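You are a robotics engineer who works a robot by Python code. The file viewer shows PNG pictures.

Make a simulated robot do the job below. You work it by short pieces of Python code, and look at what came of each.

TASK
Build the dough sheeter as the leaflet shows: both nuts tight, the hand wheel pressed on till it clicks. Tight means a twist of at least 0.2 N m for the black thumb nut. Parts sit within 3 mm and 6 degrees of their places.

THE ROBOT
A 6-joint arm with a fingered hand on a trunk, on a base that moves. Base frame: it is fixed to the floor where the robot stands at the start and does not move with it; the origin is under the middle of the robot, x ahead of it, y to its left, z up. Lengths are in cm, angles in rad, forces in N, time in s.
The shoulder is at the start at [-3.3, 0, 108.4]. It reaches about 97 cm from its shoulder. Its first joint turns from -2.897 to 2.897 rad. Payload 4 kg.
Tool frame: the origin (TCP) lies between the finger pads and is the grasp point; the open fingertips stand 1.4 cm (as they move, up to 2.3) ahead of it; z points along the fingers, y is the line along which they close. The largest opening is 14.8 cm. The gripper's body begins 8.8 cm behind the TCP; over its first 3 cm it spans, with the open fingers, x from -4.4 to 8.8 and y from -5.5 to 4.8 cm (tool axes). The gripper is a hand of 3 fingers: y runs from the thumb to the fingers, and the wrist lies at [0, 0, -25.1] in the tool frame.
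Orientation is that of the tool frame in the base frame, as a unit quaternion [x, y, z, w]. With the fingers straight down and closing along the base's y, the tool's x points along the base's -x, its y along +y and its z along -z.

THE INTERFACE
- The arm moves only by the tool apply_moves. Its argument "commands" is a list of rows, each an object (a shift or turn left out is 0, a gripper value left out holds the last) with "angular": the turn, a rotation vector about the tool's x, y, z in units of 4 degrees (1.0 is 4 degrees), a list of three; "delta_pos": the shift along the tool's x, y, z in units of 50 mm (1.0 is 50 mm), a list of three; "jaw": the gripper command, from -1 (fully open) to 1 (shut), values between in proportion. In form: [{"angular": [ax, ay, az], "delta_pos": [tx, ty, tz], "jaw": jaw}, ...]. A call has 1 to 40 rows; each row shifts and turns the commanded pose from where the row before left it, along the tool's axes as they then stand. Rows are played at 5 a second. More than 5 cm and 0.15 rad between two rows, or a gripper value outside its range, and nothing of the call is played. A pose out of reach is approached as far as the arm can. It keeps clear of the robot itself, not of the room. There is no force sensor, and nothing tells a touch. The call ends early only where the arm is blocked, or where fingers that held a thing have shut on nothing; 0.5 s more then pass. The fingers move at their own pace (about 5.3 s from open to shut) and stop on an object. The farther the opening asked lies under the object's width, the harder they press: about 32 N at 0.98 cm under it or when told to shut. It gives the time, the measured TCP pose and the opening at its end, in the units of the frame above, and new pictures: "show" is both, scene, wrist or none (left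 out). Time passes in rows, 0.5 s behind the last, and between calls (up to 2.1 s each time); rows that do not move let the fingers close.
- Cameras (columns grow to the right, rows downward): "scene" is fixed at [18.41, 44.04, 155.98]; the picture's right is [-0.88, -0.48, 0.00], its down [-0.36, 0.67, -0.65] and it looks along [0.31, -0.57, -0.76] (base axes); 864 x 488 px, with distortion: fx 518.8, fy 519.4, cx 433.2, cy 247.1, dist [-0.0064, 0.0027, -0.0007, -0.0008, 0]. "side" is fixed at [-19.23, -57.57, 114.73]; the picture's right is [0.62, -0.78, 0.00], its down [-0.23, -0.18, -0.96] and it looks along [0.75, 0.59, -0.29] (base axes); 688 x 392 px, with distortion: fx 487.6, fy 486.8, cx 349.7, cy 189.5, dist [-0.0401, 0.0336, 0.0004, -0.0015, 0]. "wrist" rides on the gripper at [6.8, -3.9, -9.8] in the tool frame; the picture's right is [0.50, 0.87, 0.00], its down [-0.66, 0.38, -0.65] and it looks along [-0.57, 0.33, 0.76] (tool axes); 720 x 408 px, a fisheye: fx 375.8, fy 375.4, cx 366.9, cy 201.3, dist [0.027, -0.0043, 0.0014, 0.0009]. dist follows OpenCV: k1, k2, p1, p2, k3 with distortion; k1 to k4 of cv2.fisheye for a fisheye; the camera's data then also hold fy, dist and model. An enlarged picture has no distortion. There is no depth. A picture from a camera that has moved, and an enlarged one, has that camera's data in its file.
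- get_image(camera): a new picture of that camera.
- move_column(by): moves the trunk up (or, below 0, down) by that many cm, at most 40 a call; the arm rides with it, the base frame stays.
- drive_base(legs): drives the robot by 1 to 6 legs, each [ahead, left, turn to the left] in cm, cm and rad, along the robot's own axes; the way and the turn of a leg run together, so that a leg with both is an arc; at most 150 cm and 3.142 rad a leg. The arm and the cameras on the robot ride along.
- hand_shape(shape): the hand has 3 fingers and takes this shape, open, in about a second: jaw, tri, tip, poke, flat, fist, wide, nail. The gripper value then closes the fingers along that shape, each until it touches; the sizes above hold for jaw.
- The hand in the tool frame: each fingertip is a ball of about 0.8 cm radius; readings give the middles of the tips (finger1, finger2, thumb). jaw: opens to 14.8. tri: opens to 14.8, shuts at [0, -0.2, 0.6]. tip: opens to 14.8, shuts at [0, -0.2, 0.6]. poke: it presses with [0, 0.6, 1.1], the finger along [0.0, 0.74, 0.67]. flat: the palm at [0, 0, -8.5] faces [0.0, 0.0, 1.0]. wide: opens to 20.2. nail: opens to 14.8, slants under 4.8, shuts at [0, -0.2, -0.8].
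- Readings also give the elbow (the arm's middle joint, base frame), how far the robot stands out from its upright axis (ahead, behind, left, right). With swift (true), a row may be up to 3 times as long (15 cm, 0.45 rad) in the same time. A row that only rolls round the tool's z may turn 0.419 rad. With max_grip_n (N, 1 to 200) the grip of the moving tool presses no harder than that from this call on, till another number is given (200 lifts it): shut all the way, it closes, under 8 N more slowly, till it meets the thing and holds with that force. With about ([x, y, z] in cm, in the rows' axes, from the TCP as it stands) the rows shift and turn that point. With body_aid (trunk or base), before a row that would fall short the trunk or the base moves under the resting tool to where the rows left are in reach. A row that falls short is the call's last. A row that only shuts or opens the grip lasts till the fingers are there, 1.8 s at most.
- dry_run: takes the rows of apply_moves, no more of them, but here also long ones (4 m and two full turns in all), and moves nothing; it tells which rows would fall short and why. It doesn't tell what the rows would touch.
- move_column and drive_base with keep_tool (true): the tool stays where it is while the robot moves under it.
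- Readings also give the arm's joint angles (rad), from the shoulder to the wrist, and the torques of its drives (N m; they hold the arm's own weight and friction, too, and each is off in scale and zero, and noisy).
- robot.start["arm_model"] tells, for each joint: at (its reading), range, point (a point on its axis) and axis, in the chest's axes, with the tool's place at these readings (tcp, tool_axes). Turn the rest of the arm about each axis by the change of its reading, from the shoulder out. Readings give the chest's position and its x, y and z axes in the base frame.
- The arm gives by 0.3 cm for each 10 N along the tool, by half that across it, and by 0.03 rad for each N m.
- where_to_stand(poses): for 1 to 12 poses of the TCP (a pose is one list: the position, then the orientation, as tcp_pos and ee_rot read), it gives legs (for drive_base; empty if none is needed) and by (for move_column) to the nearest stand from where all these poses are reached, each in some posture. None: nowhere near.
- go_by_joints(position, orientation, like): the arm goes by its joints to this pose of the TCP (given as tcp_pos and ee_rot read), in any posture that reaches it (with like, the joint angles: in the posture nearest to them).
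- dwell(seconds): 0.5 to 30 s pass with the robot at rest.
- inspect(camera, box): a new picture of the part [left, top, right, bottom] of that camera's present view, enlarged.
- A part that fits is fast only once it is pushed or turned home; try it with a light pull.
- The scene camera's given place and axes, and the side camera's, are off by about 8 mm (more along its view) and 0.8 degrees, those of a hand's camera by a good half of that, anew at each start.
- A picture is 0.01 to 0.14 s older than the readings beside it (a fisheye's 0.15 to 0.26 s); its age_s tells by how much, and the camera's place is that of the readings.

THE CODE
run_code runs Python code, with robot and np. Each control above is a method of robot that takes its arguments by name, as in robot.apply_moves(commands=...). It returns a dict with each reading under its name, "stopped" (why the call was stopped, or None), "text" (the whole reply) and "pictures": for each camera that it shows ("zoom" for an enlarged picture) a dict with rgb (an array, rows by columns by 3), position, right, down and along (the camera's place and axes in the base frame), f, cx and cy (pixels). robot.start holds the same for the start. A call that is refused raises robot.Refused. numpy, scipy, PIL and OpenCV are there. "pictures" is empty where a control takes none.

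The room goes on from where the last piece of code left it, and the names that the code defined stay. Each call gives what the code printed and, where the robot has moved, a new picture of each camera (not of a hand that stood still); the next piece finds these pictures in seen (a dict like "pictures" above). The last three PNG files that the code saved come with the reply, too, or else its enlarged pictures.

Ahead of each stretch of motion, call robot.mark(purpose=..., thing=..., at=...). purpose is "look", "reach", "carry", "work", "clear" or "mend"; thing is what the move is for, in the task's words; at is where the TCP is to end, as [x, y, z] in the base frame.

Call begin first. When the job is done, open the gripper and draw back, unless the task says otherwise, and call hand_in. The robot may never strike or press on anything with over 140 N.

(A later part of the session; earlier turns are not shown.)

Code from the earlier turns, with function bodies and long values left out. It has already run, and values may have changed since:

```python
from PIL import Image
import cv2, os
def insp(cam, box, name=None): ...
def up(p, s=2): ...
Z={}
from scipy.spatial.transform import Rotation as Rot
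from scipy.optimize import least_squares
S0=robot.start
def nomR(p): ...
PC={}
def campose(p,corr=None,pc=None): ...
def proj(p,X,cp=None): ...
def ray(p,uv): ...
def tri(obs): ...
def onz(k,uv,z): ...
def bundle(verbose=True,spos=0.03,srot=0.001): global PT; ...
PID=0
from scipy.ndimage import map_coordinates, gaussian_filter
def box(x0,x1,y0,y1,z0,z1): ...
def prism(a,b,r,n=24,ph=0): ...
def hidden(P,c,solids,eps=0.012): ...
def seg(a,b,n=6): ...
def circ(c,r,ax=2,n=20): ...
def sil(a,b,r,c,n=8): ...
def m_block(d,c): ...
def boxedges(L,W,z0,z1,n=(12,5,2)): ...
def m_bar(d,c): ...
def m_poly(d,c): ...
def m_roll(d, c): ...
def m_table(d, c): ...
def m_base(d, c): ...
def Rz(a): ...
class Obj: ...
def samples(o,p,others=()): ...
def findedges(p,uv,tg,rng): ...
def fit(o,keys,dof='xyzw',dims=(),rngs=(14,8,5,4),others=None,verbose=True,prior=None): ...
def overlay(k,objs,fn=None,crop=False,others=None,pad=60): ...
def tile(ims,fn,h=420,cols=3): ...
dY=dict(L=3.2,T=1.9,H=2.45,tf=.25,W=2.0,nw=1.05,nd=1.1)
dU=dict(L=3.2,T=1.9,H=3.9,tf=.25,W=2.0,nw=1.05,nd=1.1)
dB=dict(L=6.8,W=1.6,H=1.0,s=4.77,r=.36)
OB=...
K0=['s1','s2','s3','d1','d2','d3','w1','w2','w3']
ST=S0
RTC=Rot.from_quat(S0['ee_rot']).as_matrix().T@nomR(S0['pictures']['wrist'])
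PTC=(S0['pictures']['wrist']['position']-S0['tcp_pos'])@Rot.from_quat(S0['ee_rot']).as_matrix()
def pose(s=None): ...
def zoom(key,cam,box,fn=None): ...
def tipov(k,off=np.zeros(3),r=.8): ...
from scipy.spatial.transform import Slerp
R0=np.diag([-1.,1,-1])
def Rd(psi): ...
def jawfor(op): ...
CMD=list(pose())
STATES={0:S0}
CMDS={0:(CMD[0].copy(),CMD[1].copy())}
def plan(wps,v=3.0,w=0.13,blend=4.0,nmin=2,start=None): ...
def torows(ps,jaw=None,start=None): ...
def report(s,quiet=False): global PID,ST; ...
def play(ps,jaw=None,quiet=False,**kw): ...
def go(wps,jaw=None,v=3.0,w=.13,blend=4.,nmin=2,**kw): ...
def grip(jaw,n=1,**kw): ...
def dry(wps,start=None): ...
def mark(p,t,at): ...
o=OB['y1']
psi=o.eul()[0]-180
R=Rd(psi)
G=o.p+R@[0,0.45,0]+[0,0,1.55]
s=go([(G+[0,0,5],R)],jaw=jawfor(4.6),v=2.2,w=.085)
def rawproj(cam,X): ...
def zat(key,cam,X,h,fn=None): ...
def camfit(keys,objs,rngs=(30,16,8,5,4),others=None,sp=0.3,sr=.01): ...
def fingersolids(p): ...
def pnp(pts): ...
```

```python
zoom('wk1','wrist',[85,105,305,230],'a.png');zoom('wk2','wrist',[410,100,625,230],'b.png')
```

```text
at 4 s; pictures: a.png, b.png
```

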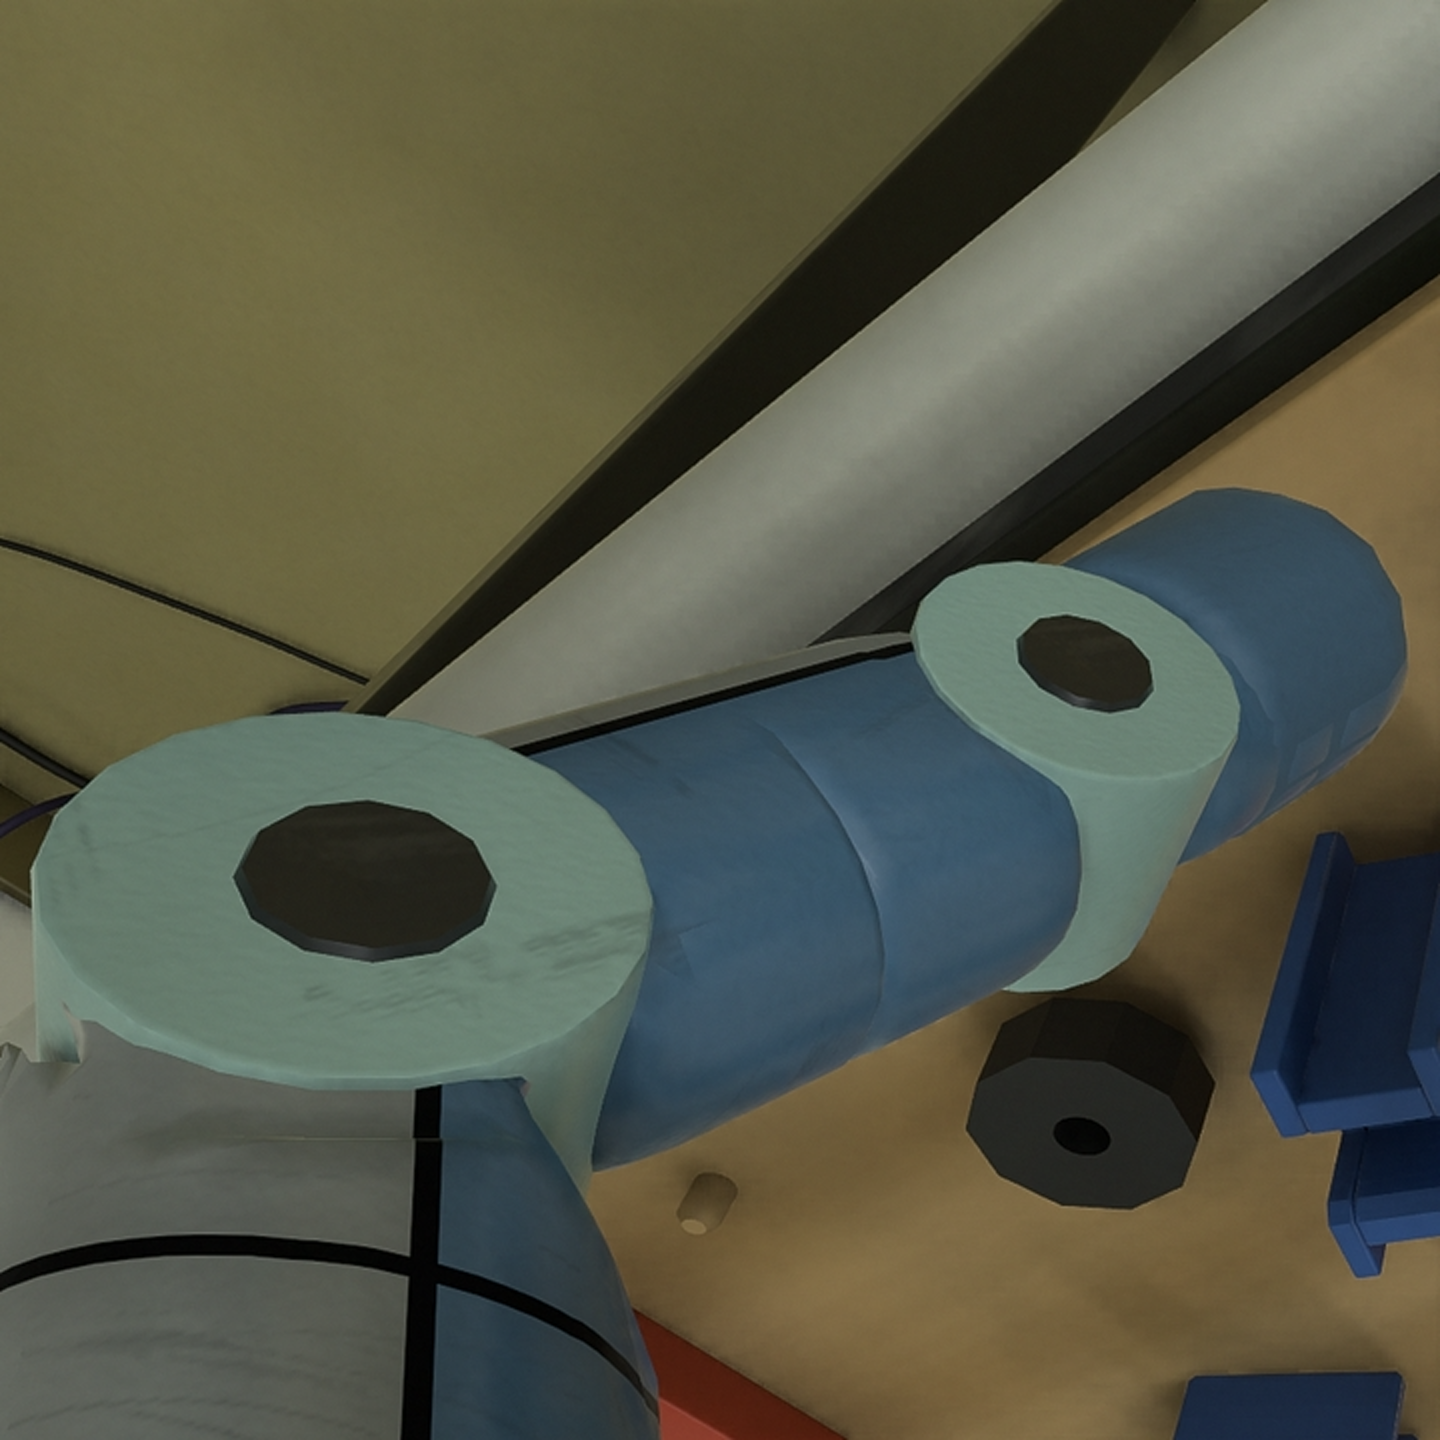

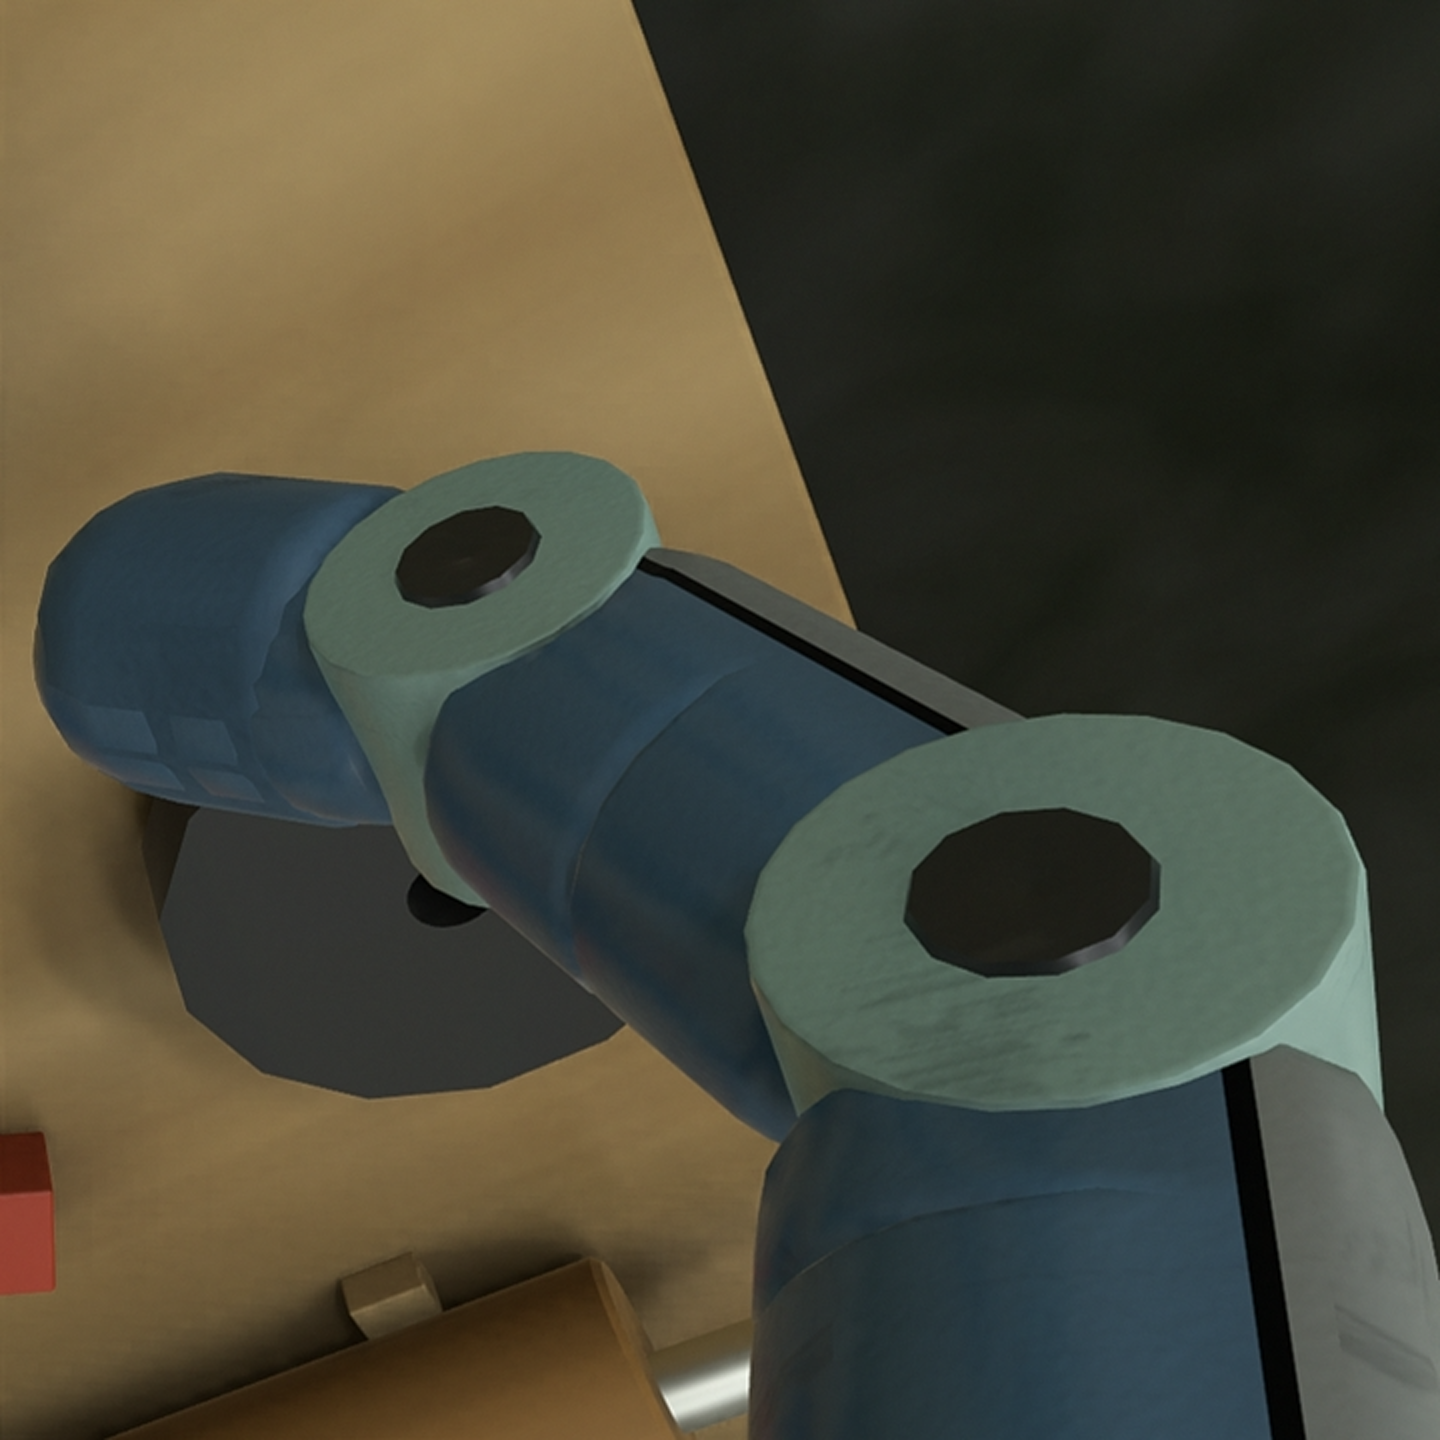

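```python
a=778/700;b=972/700
DO=[('dh1',0,0,(276,124)),('dh1',0,1,(198,366)),('dh1',2,0,(1071,145)),('dh1',2,1,(1146,397)),
('sh0',1,0,(509,513)),('sh0',1,1,(432,624)),('sh0',0,0,(992,669)),('sh0',0,1,(991,813)),('wt1',2,1,(756,808)),('wt2',0,1,(684,817)),
('dt',0,0,(373*a,76*a)),('dt',0,1,(418*a,262*a)),('dt',2,0,(572*a,285*a)),('dt',2,1,(604*a,402*a)),('dt',1,0,(960*a,140*a)),('dt',1,1,(898*a,319*a)),
('st',2,1,(878*b,368*b)),('st',0,0,(520*b,446*b)),('st',0,1,(536*b,522*b)),('st',1,0,(474*b,148*b)),
('wk1',2,0,(368,876)),('wk1',2,1,(1087,661)),('wk2',0,0,(1028,888)),('wk2',0,1,(466,554))]
WK={0:'wt1',1:'wk1'}
FA=np.radians([30,150,-90])
def toolfrom(k,he):
    pos,Rc=campose(Z[k]);R=Rc@RTC.T;P=pos-R@PTC
    return P+R@he[:3],R@Rot.from_rotvec(he[3:]).as_matrix()
def res(x):
    r=[]
    for k,f,j,uv in DO:
        pid=Z[k]['pid'];P,R=toolfrom(WK[pid],x[:6]);rr,zz=x[8+4*pid+2*j:10+4*pid+2*j]
        u=np.array([np.cos(FA[f]),np.sin(FA[f]),0]);t=np.array([-u[1],u[0],0]);c=P+R@(u*rr+[0,0,zz]);o,d=ray(Z[k],uv)
        c=c+R@t*x[6+j]*np.sign((o-c)@(R@t));e=c-o;r+=list((e-d*(e@d))/.02)
    return np.r_[r,x[2]/.001]
s=least_squares(res,np.r_[np.zeros(6),.9,.8,6.5,-4.5,7.8,-1.5,5.2,-4,4.3,-1.1]);print(s.x[:3],np.degrees(s.x[3:6]),s.x[6:]);print(np.linalg.norm(s.fun[:-1].reshape(-1,3),axis=1)*.02)
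HE=s.x[:6].copy()
for pid in WK:
    P,R=toolfrom(WK[pid],HE);Pr,Rr=pose(STATES[pid]);print(pid,P,P-Pr,np.degrees(Rot.from_matrix(R@Rr.T).as_rotvec()),'vs cmd',P-CMDS[pid][0],np.degrees(Rot.from_matrix(R@CMDS[pid][1].T).as_rotvec()))
    for k in Z:
        if Z[k].get('pid')==pid: Z[k]['tool']=(P,R)
tile([tipov(k) for k in('dt','dt2','wk1','wk2')],'b.png',600,2)
```

```text
[ 0.139 -0.295  0.   ] [ 2.09   1.254 -0.787] [ 0.779  0.761  6.522 -5.089  7.704 -1.898  5.312 -4.01   4.288 -1.365]
[0.116 0.113 0.24  0.248 0.306 0.397 0.111 0.198 0.131 0.125 0.396 0.142 0.089 0.364 0.607 0.455 0.39  0.116 0.373 2.169 0.738 0.344 0.372 0.111]
0 [ 26.946 -21.521 102.76 ] [-0.194 -0.171 -0.14 ] [-1.638  1.336  0.551] vs cmd [-0.194 -0.171 -0.14 ] [-1.64   1.334  0.437]
1 [ 36.07  -11.679  81.998] [-0.27  -0.179  0.408] [0.457 2.122 1.258] vs cmd [-0.131 -0.085  0.321] [0.61  2.157 0.949]
at 4 s; pictures: none, as the robot has not moved
```

```python
DO=[d for d in DO if not(d[0]=='st' and d[1]==1)]
s=least_squares(res,np.r_[np.zeros(6),.9,.8,6.5,-4.5,7.8,-1.5,5.2,-4,4.3,-1.1],loss='soft_l1');print(s.x[:3],np.degrees(s.x[3:6]),s.x[6:]);print(np.linalg.norm(s.fun[:-1].reshape(-1,3),axis=1)*.02)
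HE=s.x[:6].copy()
for pid in WK:
    P,R=toolfrom(WK[pid],HE);Pr,Rr=pose(STATES[pid]);print(pid,P,P-Pr,np.degrees(Rot.from_matrix(R@Rr.T).as_rotvec()),'vs cmd',P-CMDS[pid][0],np.degrees(Rot.from_matrix(R@CMDS[pid][1].T).as_rotvec()))
    for k in Z:
        if Z[k].get('pid')==pid: Z[k]['tool']=(P,R)
tile([tipov(k) for k in('dt','dt2','wk1','wk2')],'b.png',600,2)
```

```text
[-0.067 -0.316 -0.   ] [ 0.717  0.047 -0.114] [ 0.806  0.789  6.568 -5.085  7.764 -1.932  5.681 -4.412  4.551 -1.238]
[0.042 0.035 0.012 0.044 0.006 0.025 0.011 0.013 0.049 0.037 0.012 0.021 0.016 0.642 0.072 0.033 0.679 0.087 0.194 0.194 0.636 0.058 0.045]
0 [ 27.152 -21.543 102.759] [ 0.012 -0.193 -0.141] [-0.271  0.126 -0.127] vs cmd [ 0.012 -0.193 -0.141] [-0.271  0.126 -0.242]
1 [ 36.131 -11.877  81.997] [-0.209 -0.377  0.407] [-0.134  0.395  0.578] vs cmd [-0.071 -0.283  0.321] [0.023 0.427 0.271]
at 4 s; pictures: none, as the robot has not moved
```

```python
def res(x):
    r=[];J=x[13:].reshape(2,3,2,2);r0,z0,l1,l2,l3=x[8:13]
    for k,f,j,uv in DO:
        pid=Z[k]['pid'];P,R=toolfrom(WK[pid],x[:6]);rr,zz=J[pid,f,j]
        u=np.array([np.cos(FA[f]),np.sin(FA[f]),0]);t=np.array([-u[1],u[0],0]);c=P+R@(u*rr+[0,0,zz]);o,d=ray(Z[k],uv)
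        c=c+R@t*x[6+j]*np.sign((o-c)@(R@t));e=c-o;r+=list((e-d*(e@d))/.02)
    for pid in(0,1):
        for f in range(3):
            t=STATES[pid]['fingertips'][f];t=np.array([np.hypot(t[0],t[1]),t[2]])
            r+=[(np.linalg.norm(J[pid,f,0]-[r0,z0])-l1)/.01,(np.linalg.norm(J[pid,f,0]-J[pid,f,1])-l2)/.01,(np.linalg.norm(J[pid,f,1]-t)-l3)/.02]
        r+=list((J[pid]-J[pid].mean(0)).ravel()/(.1 if pid==0 else .4))
    return np.r_[r,x[:3]/.3,x[3:6]/.006,(r0-3.5)/1,(z0+9)/1]
s=least_squares(res,np.r_[np.zeros(6),.8,.8,3.5,-9,5,3.4,2.5,[6.5,-5,7.8,-1.9]*3,[5.6,-4.4,4.5,-1.2]*3],loss='soft_l1');print(s.x[:3],np.degrees(s.x[3:6]),s.x[6:13]);print(s.x[13:].reshape(6,4));print(np.linalg.norm(s.fun[:3*len(DO)].reshape(-1,3),axis=1)*.02)
print('sd',np.sqrt(np.diag(np.linalg.inv(s.jac.T@s.jac)))[:13])
HE=s.x[:6].copy()
for pid in WK:
    P,R=toolfrom(WK[pid],HE);Pr,Rr=pose(STATES[pid]);print(pid,P,P-Pr,np.degrees(Rot.from_matrix(R@Rr.T).as_rotvec()),'vs cmd',P-CMDS[pid][0],np.degrees(Rot.from_matrix(R@CMDS[pid][1].T).as_rotvec()))
    for k in Z:
        if Z[k].get('pid')==pid: Z[k]['tool']=(P,R)
tile([tipov(k) for k in('dt','dt2','wk1','wk2')],'c.png',600,2)
```

```text
[-0.057 -0.211 -0.795] [ 0.155  0.054 -0.419] [ 0.825  0.794  2.549 -8.522  5.822  3.391  1.793]
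[[ 6.549 -4.295  7.702 -1.109]
 [ 6.59  -4.334  7.767 -1.156]
 [ 6.596 -4.332  7.88  -1.188]
 [ 5.643 -3.587  4.557 -0.372]
 [ 5.608 -3.57   4.572 -0.344]
 [ 5.891 -3.757  4.047 -0.912]]
[0.019 0.022 0.011 0.009 0.005 0.055 0.025 0.013 0.04  0.061 0.006 0.001 0.028 0.015 0.01  0.01  0.238 0.085 0.112 0.038 0.038 0.061 0.04 ]
sd [0.015 0.027 0.091 0.003 0.002 0.002 0.015 0.014 0.801 1.001 1.273 0.015 0.075]
0 [ 27.144 -21.445 103.555] [ 0.004 -0.095  0.655] [0.291 0.129 0.177] vs cmd [ 0.004 -0.095  0.655] [0.291 0.13  0.063]
1 [ 36.22  -11.831  82.793] [-0.12  -0.331  1.203] [ 0.085 -0.123  0.881] vs cmd [ 0.019 -0.238  1.116] [ 0.244 -0.09   0.576]
at 4 s; pictures: none, as the robot has not moved
```

View /workdir/runs/start0/b.png

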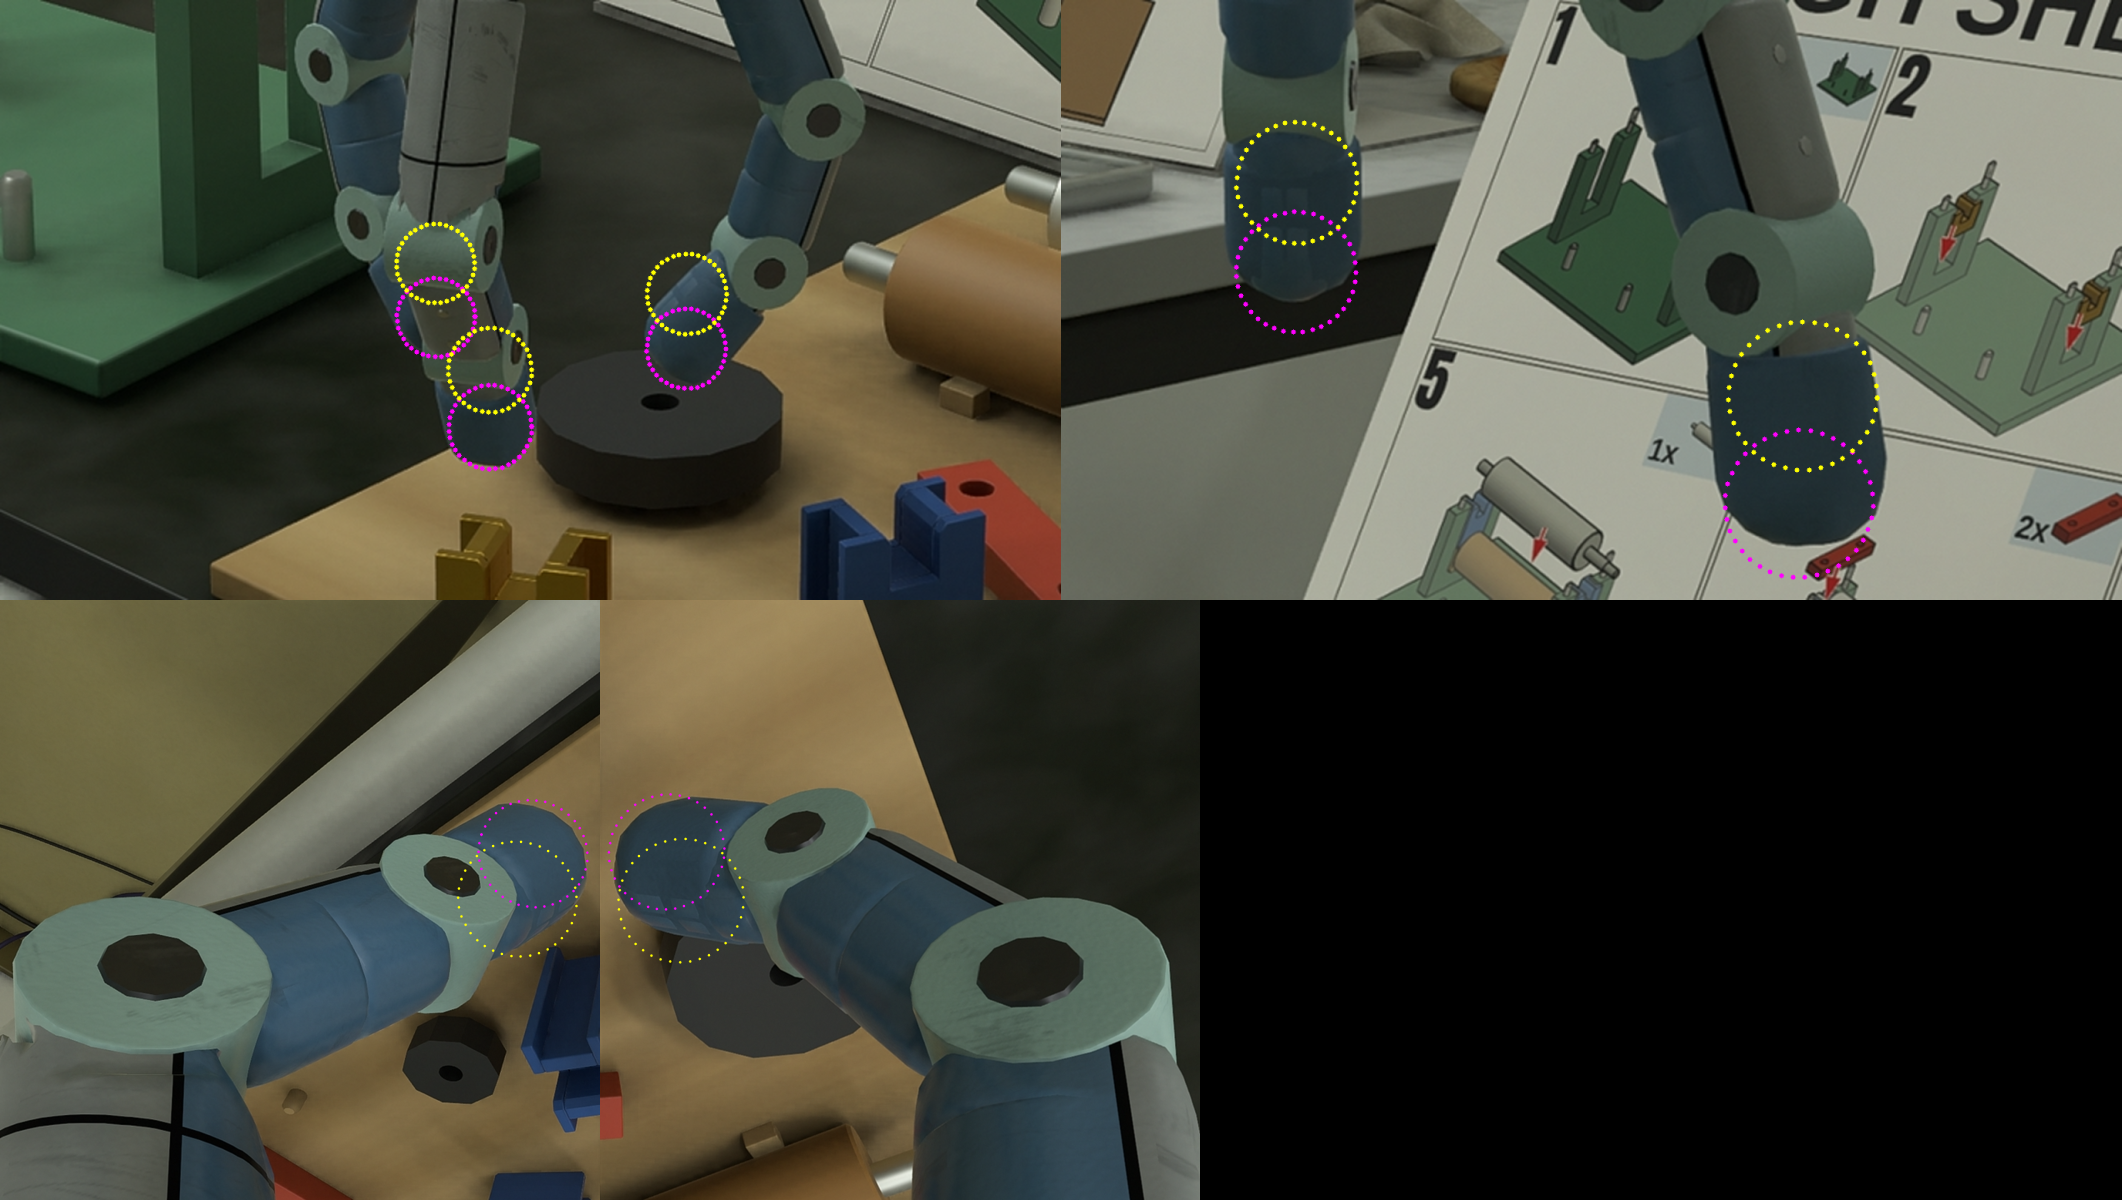

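```python
print([(f,os.path.getmtime(f),os.path.getsize(f)) for f in os.listdir('.')][-12:])
HE2=HE.copy();HE2[2]=0
for pid in WK:
    P,R=toolfrom(WK[pid],HE2)
    for k in Z:
        if Z[k].get('pid')==pid: Z[k]['tool']=(P,R)
tile([tipov(k) for k in('dt','dt2','wk1','wk2')],'o1.png',600,2)
```

```text
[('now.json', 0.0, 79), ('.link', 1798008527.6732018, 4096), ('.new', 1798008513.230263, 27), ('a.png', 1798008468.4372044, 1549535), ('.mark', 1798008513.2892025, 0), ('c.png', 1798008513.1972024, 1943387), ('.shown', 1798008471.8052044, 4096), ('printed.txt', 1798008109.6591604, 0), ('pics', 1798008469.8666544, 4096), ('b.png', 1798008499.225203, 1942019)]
at 4 s; pictures: none, as the robot has not moved
```

```python
HE=np.r_[-.06,-.24,0,np.radians([.2,.05,-.35])]
_tile=tile
def tile(ims,fn,h=420,cols=3):
    _tile(ims,fn,h,cols);im=Image.open(fn);m=max(im.size)
    if m>1900: im.resize((int(im.size[0]*1900/m),int(im.size[1]*1900/m)),Image.LANCZOS).save(fn)
VP={}
def settool(k):
    pid=Z[k]['pid'];P,R=toolfrom(k,HE);VP[pid]=(P,R);Pr,Rr=pose(STATES[pid])
    print('tool',pid,P,'vs read',P-Pr,np.degrees(Rot.from_matrix(R@Rr.T).as_rotvec()),'vs cmd',P-CMDS[pid][0],np.degrees(Rot.from_matrix(R@CMDS[pid][1].T).as_rotvec()))
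    for q in Z:
        if Z[q].get('pid')==pid: Z[q]['tool']=(P,R)
    return P,R
Pv,Rv=settool('wk1')
o=OB['y1'];R=Rd(o.eul()[0]-180);G=o.p+R@[0,0.5,0]+[0,0,1.57]
off=Pv-CMD[0]
go([(G-off,Rz(-.45)@R)],v=1.5)
def wlook(boxes=((250,0,470,200),(190,170,370,380),(360,170,540,380),(0,0,250,140),(470,0,720,140)),objs=None,rngs=(30,16,8,5,4),fn='a.png',skip=()):
    last=max(k for k in PC if k<PID);PC.setdefault(PID,PC[last].copy());keys=[]
    for i,bx in enumerate(boxes): zoom(f'w{PID}_{i}','wrist',bx);keys.append(f'w{PID}_{i}')
    P,R=toolfrom(keys[0],HE)
    for k in keys: Z[k]['tool']=(P,R)
    objs=objs or [o for n,o in OB.items() if n not in skip]
    camfit(keys,objs,rngs);settool(keys[0])
    if fn: tile([overlay(k,OB.values()) for k in keys],fn,630,3)
    return keys
def overlay(k,objs,fn=None,crop=False,others=None,pad=60,th=2):
    p=Z[k];im=np.array(up(p));A=[]
    for o in objs:
        vis,uv,tg=samples(o,p,list(OB.values()) if others is None else others);A.append(uv)
        for a,t in zip(uv[vis],tg[vis]): cv2.line(im,tuple(((a-3*t)*16).astype(int).tolist()),tuple(((a+3*t)*16).astype(int).tolist()),(255,0,255),th,cv2.LINE_AA,4)
    if crop:
        A=np.vstack(A);a=np.maximum(A.min(0)-pad,0).astype(int);b=(A.max(0)+pad).astype(int);im=im[a[1]:b[1],a[0]:b[0]]
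    if fn: Image.fromarray(im).save(fn)
    return im
ks=wlook();print(G)
```

```text
tool 1 [ 36.198 -11.841  81.998] vs read [-0.142 -0.341  0.408] [ 0.065 -0.083  0.812] vs cmd [-0.003 -0.248  0.321] [ 0.224 -0.05   0.506]
#2 t=5.3 stop=None P=[ 36.48 -11.42  76.18] err=[ 0.229 -0.093 -0.2  ] rerr(deg)=[ 0.223  0.126 -0.163] open=4.64
   tips [[2.63, 1.47, 0.59], [-2.68, 1.51, 0.61], [0.01, -3.1, 0.57]] q [0.276, 0.583, 0.0, 2.119, 0.168, 0.284, -0.815] tau [-0.07, -17.64, 0.17, -2.97, 0.08, -0.05, 0.08] chest [-6.3, 0.01, 108.81]
cam 2 [ 0.191 -0.206  0.213] [0.006 0.084 0.013] n 490 med 0.51
tool 2 [ 36.362 -11.544  76.436] vs read [-0.118 -0.124  0.256] [ 0.089 -0.313 -0.064] vs cmd [ 0.111 -0.217  0.056] [ 0.313 -0.187 -0.226]
[ 36.248 -11.574  76.701]
at 5 s; pictures: scene, wrist, side, a.png
```

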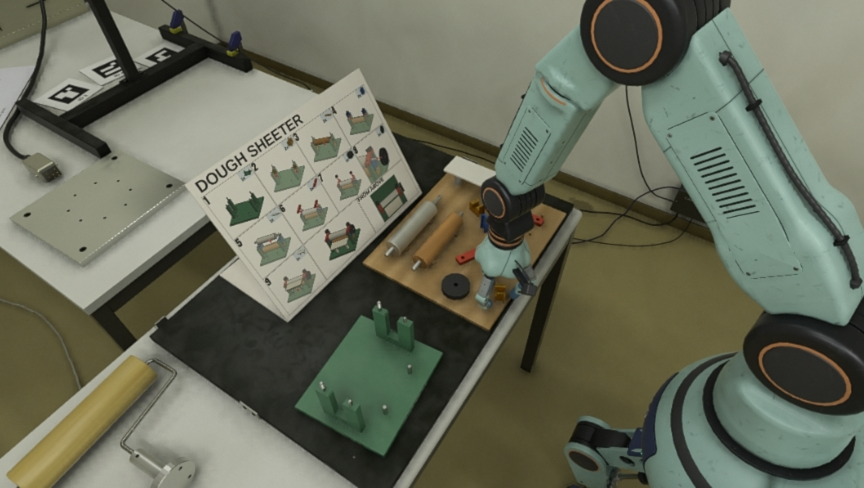

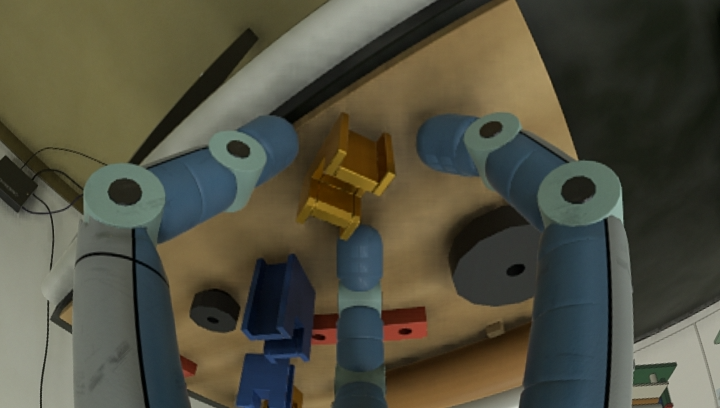

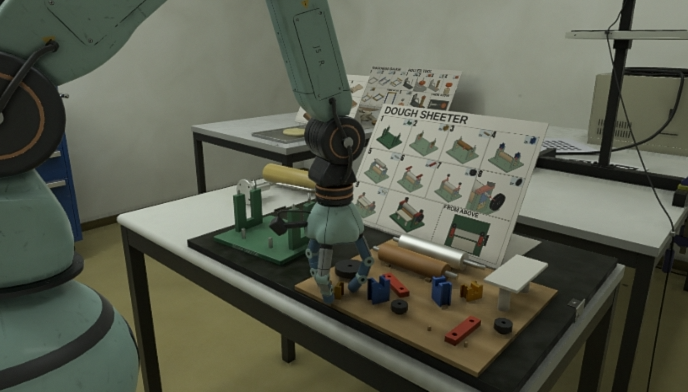

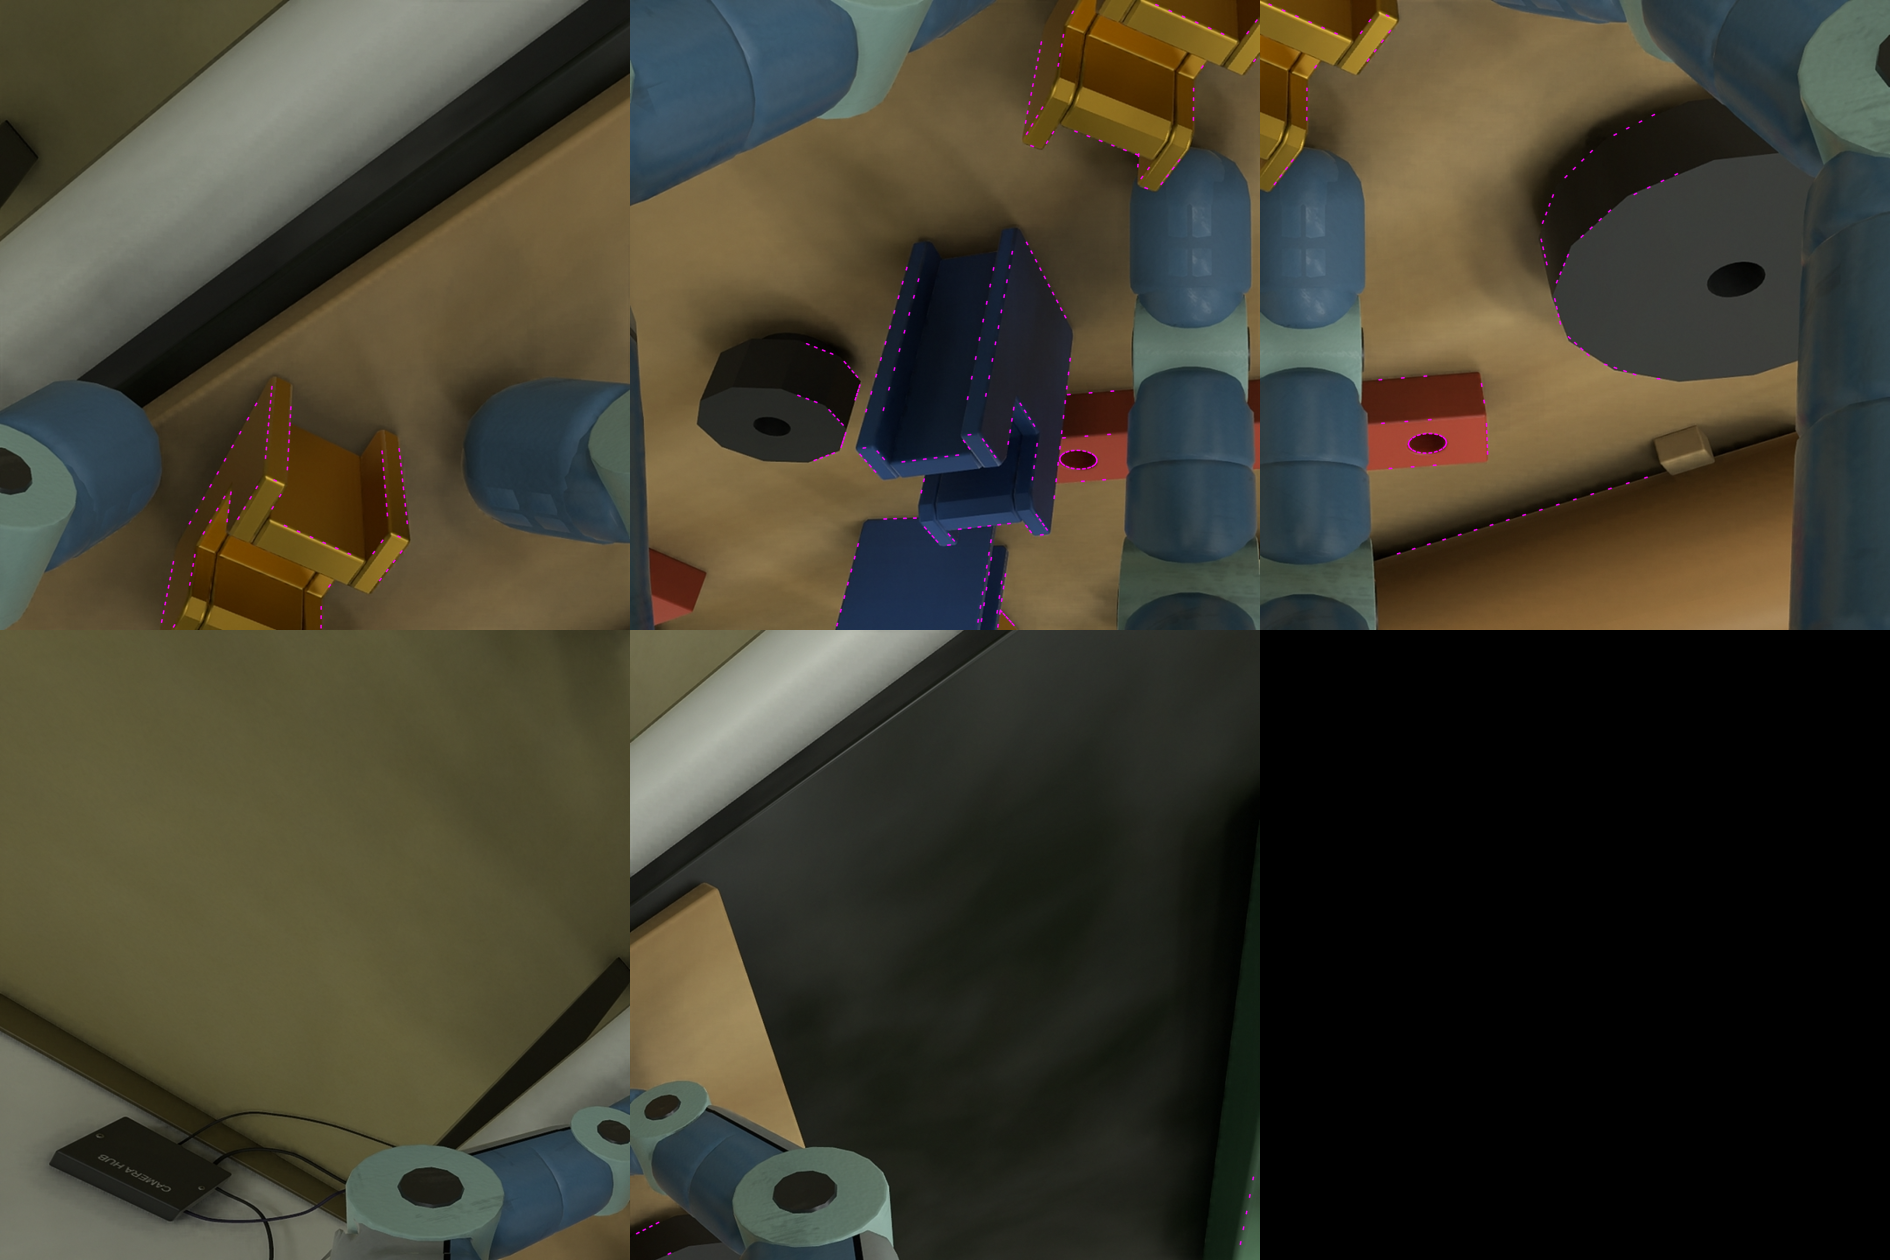

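```python
AM=S0['arm_model']
def fk(q,s=None,full=False):
    s=s or ST;R=np.eye(3);t=np.zeros(3);ax=[];pt=[]
    for i in range(7):
        a=np.array(AM['axis'][i]);p=np.array(AM['point'][i]);ax.append(R@a);pt.append(R@p+t)
        if np.linalg.norm(a)>0:
            Q=Rot.from_rotvec(a/np.linalg.norm(a)*(q[i]-AM['at'][i])).as_matrix();t=t+R@(p-Q@p);R=R@Q
    C=np.array(s['chest axes']).T;c=np.array(s['chest position'])
    P=c+C@(R@AM['tcp']+t);RR=C@R@np.array(AM['tool_axes']).T
    return (P,RR,np.array(ax)@C.T,np.array(pt)@C.T+c) if full else (P,RR)
for i,s in STATES.items():
    P,R=fk(s['joint angles'],s);print(i,P-s['tcp_pos'],np.degrees(Rot.from_matrix(R@pose(s)[1].T).as_rotvec()))
q=CMD[0]+[-.11,-.03,.22]
play([(q,CMD[1])]*2,jaw=lambda i,n:None if i==0 else 1,max_grip_n=7)
```

```text
0 [ 0.076  0.022 -0.094] [-0.039 -0.101  0.149]
1 [ 0.01   0.062 -0.001] [-0.072 -0.123  0.246]
2 [-0.023  0.054  0.009] [-0.108 -0.275 -0.012]
#3 t=7.2 stop=None P=[ 36.28 -11.37  76.44] err=[ 0.139 -0.013 -0.16 ] rerr(deg)=[ 0.223  0.126 -0.163] open=2.49
   tips [[1.3, 0.88, 0.4], [-1.5, 1.13, 0.51], [0.01, -1.99, 0.66]] q [0.278, 0.578, 0.0, 2.126, 0.166, 0.286, -0.817] tau [0.34, -17.58, -0.03, -3.05, 0.05, 0.13, -0.03] chest [-6.31, 0.02, 108.81]
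at 7 s; pictures: scene, wrist, side
```

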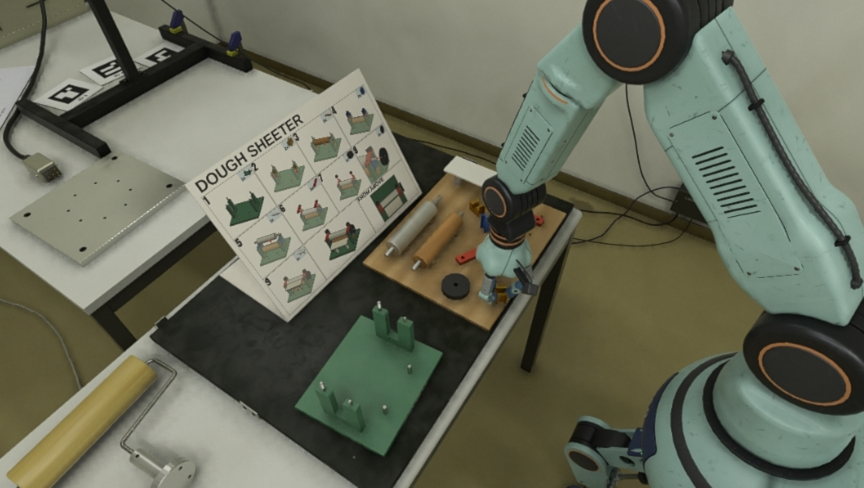

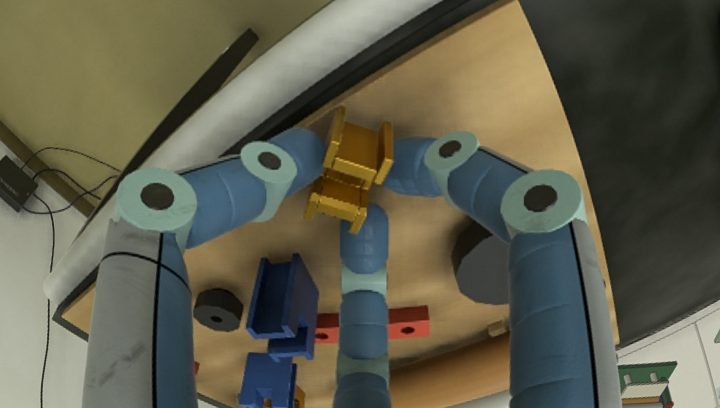

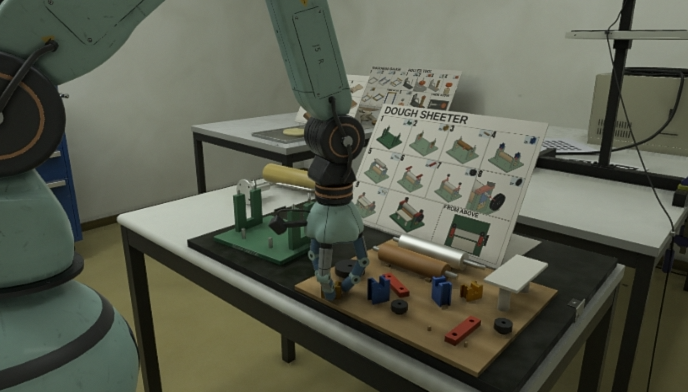

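```python
ks=wlook(boxes=((270,80,450,260),(180,200,370,400),(360,200,540,400)),skip=['y1'],fn=None)
o=OB['y1'];zat('dg','side',o.p+[0,0,1.2],3);zat('sg','scene',o.p+[0,0,1.2],3)
def coarse(o,keys,sp=.15,sr=(2,2,5),n=400,it=5,blur=(10,7,5,3,2),seed=0):
    rg=np.random.default_rng(seed);sig=np.r_[np.ones(3)*sp,np.radians(sr)]
    for b in blur[:it]:
        D=[]
        for k in keys:
            p=Z[k];vis,uv,tg=samples(o,p,list(OB.values()))
            if vis.sum()==0: continue
            g=gaussian_filter(np.sqrt(p['rgb'].astype(np.float32)+4)*16,(1,1,0));gy,gx=np.gradient(g,axis=(0,1))
            J=np.stack([(gx*gx).sum(2),(gx*gy).sum(2),(gy*gy).sum(2)]);J=J/(J[0]+J[2]+9)
            cp=campose(p);sc=p['f']/np.linalg.norm(cp[0]-o.p)/100
            J=np.stack([gaussian_filter(j,max(1,b*sc)) for j in J]);D.append((p,cp,o.m(o.d,(cp[0]-o.p)@o.R)[0][vis,:3],np.c_[-tg[vis,1],tg[vis,0]],J))
        c0=np.mean([d[2].mean(0) for d in D],0);cw=o.w(c0)
        def st(x):
            R=Rot.from_rotvec(x[3:]).as_matrix()@o.R;return cw+x[:3]-R@c0,R
        def score(x):
            P,R=st(x);t=0
            for p,cp,E,nn,J in D:
                q=((proj(p,E@R.T+P,cp)+.5)/2).astype(int);j=J[:,np.clip(q[:,1],0,J.shape[1]-1),np.clip(q[:,0],0,J.shape[2]-1)]
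                t+=(j[0]*nn[:,0]**2+2*j[1]*nn[:,0]*nn[:,1]+j[2]*nn[:,1]**2-.5*(j[0]+j[2])).sum()
            return t
        mu=np.zeros(6);C=np.diag(sig**2)
        for _ in range(4):
            X=rg.multivariate_normal(mu,C,n);X[0]=mu;X=X[np.argsort([-score(x) for x in X])[:n//12]];mu=X.mean(0);C=np.cov(X.T)*1.3
        o.p,o.R=st(mu);sig*=.6
coarse(o,[ks[0],'dg','sg'],sp=.2,sr=(4,4,6));print(o)
fit(o,[ks[0],'dg','sg'],'xyzuvw',rngs=(10,6,4))
def inhand(o):
    P,R=VP[PID];t=(o.p-P)@R;Q=R.T@o.R;print('in hand',t,Rot.from_matrix(R0@Q).as_euler('ZYX',degrees=True),'tips in obj',((P+np.array(ST['fingertips'])@R.T-o.p)@o.R).round(2).tolist());return t,Q
inhand(o)
tile([overlay(k,[o],crop=True,pad=200) for k in(ks[0],'dg','sg')],'a.png',630)
```

```text
cam 3 [ 0.177 -0.199  0.088] [-0.031 -0.079 -0.014] n 393 med 0.8
tool 3 [ 36.219 -11.646  76.533] vs read [-0.061 -0.276  0.093] [ 0.137 -0.369 -0.036] vs cmd [ 0.079 -0.289 -0.067] [ 0.361 -0.243 -0.198]
p [ 35.555 -11.549  75.208] yaw,pitch,roll [121.779  -0.399  -3.06 ]
p [ 35.549 -11.541  75.224] yaw,pitch,roll [121.543  -0.478  -3.096] {} n 264 med 0.9
in hand [ 0.341 -0.592  1.306] [-170.281   -0.298   -2.7  ] tips in obj [[0.7, -1.65, 0.83], [-2.1, -1.42, 0.74], [-0.09, 1.4, 0.71]]
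at 7 s; pictures: a.png
```

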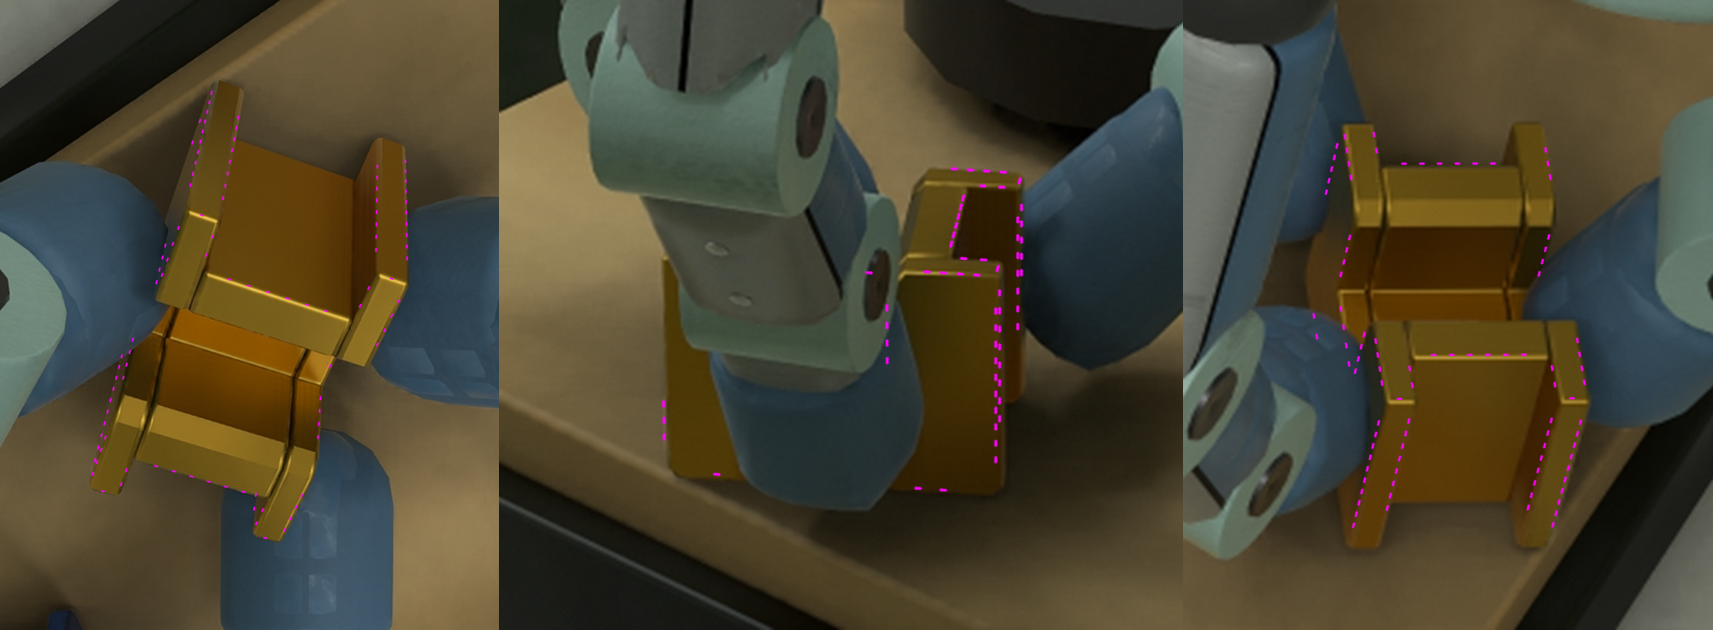

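```python
B=OB['base'];HELD=inhand(o)
def toolfor(p,Rob,held=None):
    t,Q=held or HELD;R=Rob@Q.T;return np.array(p)-R@t,R
def cmdfor(P,R,rot=True):
    Pv,Rv=VP[max(VP)];Pc,Rc=CMDS[max(VP)]
    return P+Pc-Pv,(R@Rv.T@Rc if rot else R)
def slot(side,z): return B.w([0,side*B.d['D']/2,z])
tp=slot(-1,B.d['H']+.7);TR=B.R@Rz(180)
P,R=cmdfor(*toolfor(tp,TR),rot=False);print(P)
mark('carry','brass bearing block',P-[0,0,7])
go([(CMD[0]+[0,0,5],None),(CMD[0]*.6+P*.4+[0,0,8],Rd(-42)),(P+[0,0,3.3],R),(P,R)],v=3,blend=2.5)
def held_update(o):
    P,R=VP[PID];o.p=P+R@HELD[0];o.R=R@HELD[1]
P_,R_=pose();o.p=P_+R_@HELD[0];o.R=R_@HELD[1]
```

```text
in hand [ 0.341 -0.592  1.306] [-170.281   -0.298   -2.7  ] tips in obj [[0.7, -1.65, 0.83], [-2.1, -1.42, 0.74], [-0.09, 1.4, 0.71]]
[47.991  7.213 85.787]
#4 t=10.5 stop=None P=[48.09  7.26 85.75] err=[ 0.099  0.047 -0.037] rerr(deg)=[ 0.143  0.094 -0.059] open=1.67
   tips [[1.16, 0.71, 0.48], [-1.04, 0.39, 0.35], [-0.05, -1.52, 0.58]] q [-0.166, 0.532, 0.0, 1.749, -0.11, 0.707, -1.182] tau [-0.68, -16.79, -0.08, -4.43, 0.15, 0.26, -0.09] chest [-6.33, 0.02, 108.82]
at 10 s; pictures: scene, wrist, side
```

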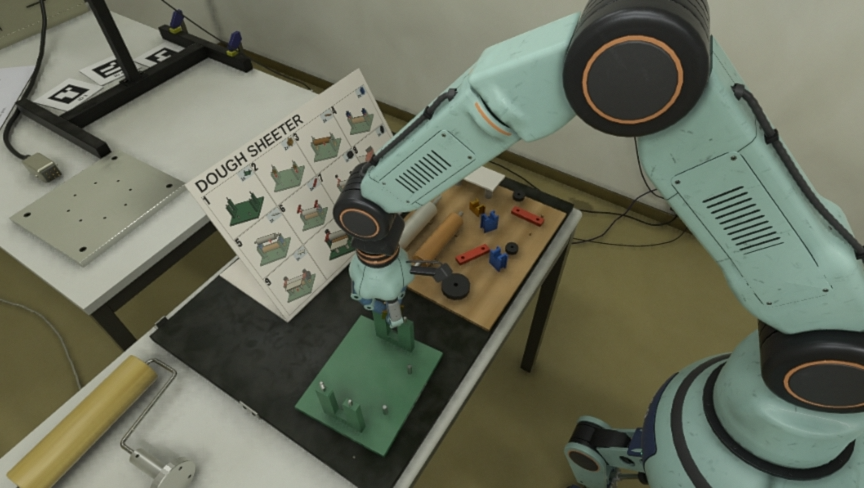

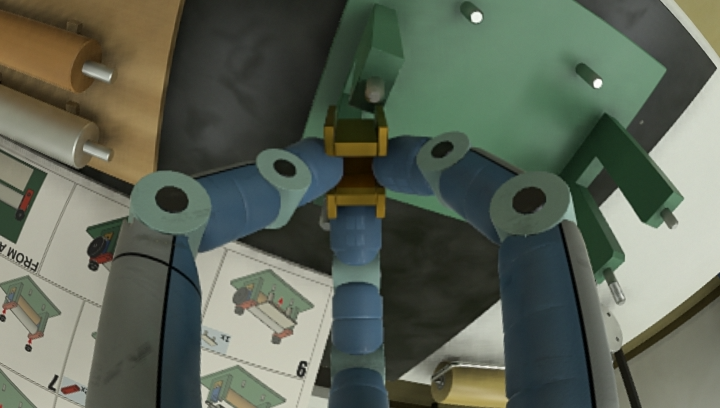

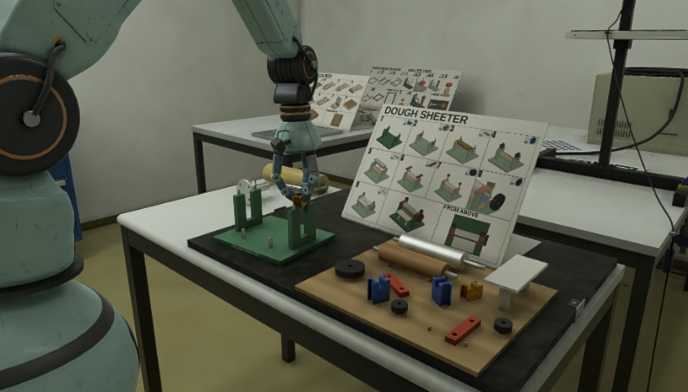

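```python
ks=wlook(boxes=((270,60,450,240),(300,0,520,130),(540,40,720,310),(0,0,170,180)),skip=['y1'],fn=None)
zat('dg','side',o.p+[0,0,1.2],3.5);zat('sg','scene',o.p+[0,0,1.2],3.5)
tile([np.array(up(Z[k])) for k in(ks[0],'dg')],'a.png',800);up(Z['sg']).save('b.png')
r=robot.get_image(camera='wrist');print(r['text'])
```

```text
cam 4 [-0.016 -0.225  0.16 ] [ 0.004 -0.101 -0.099] n 563 med 0.55
tool 4 [47.982  6.876 85.892] vs read [-0.108 -0.384  0.142] [ 0.276  0.089 -0.033] vs cmd [-0.009 -0.337  0.106] [ 0.419  0.183 -0.092]
taken
at 10 s; pictures: a.png, b.png
```

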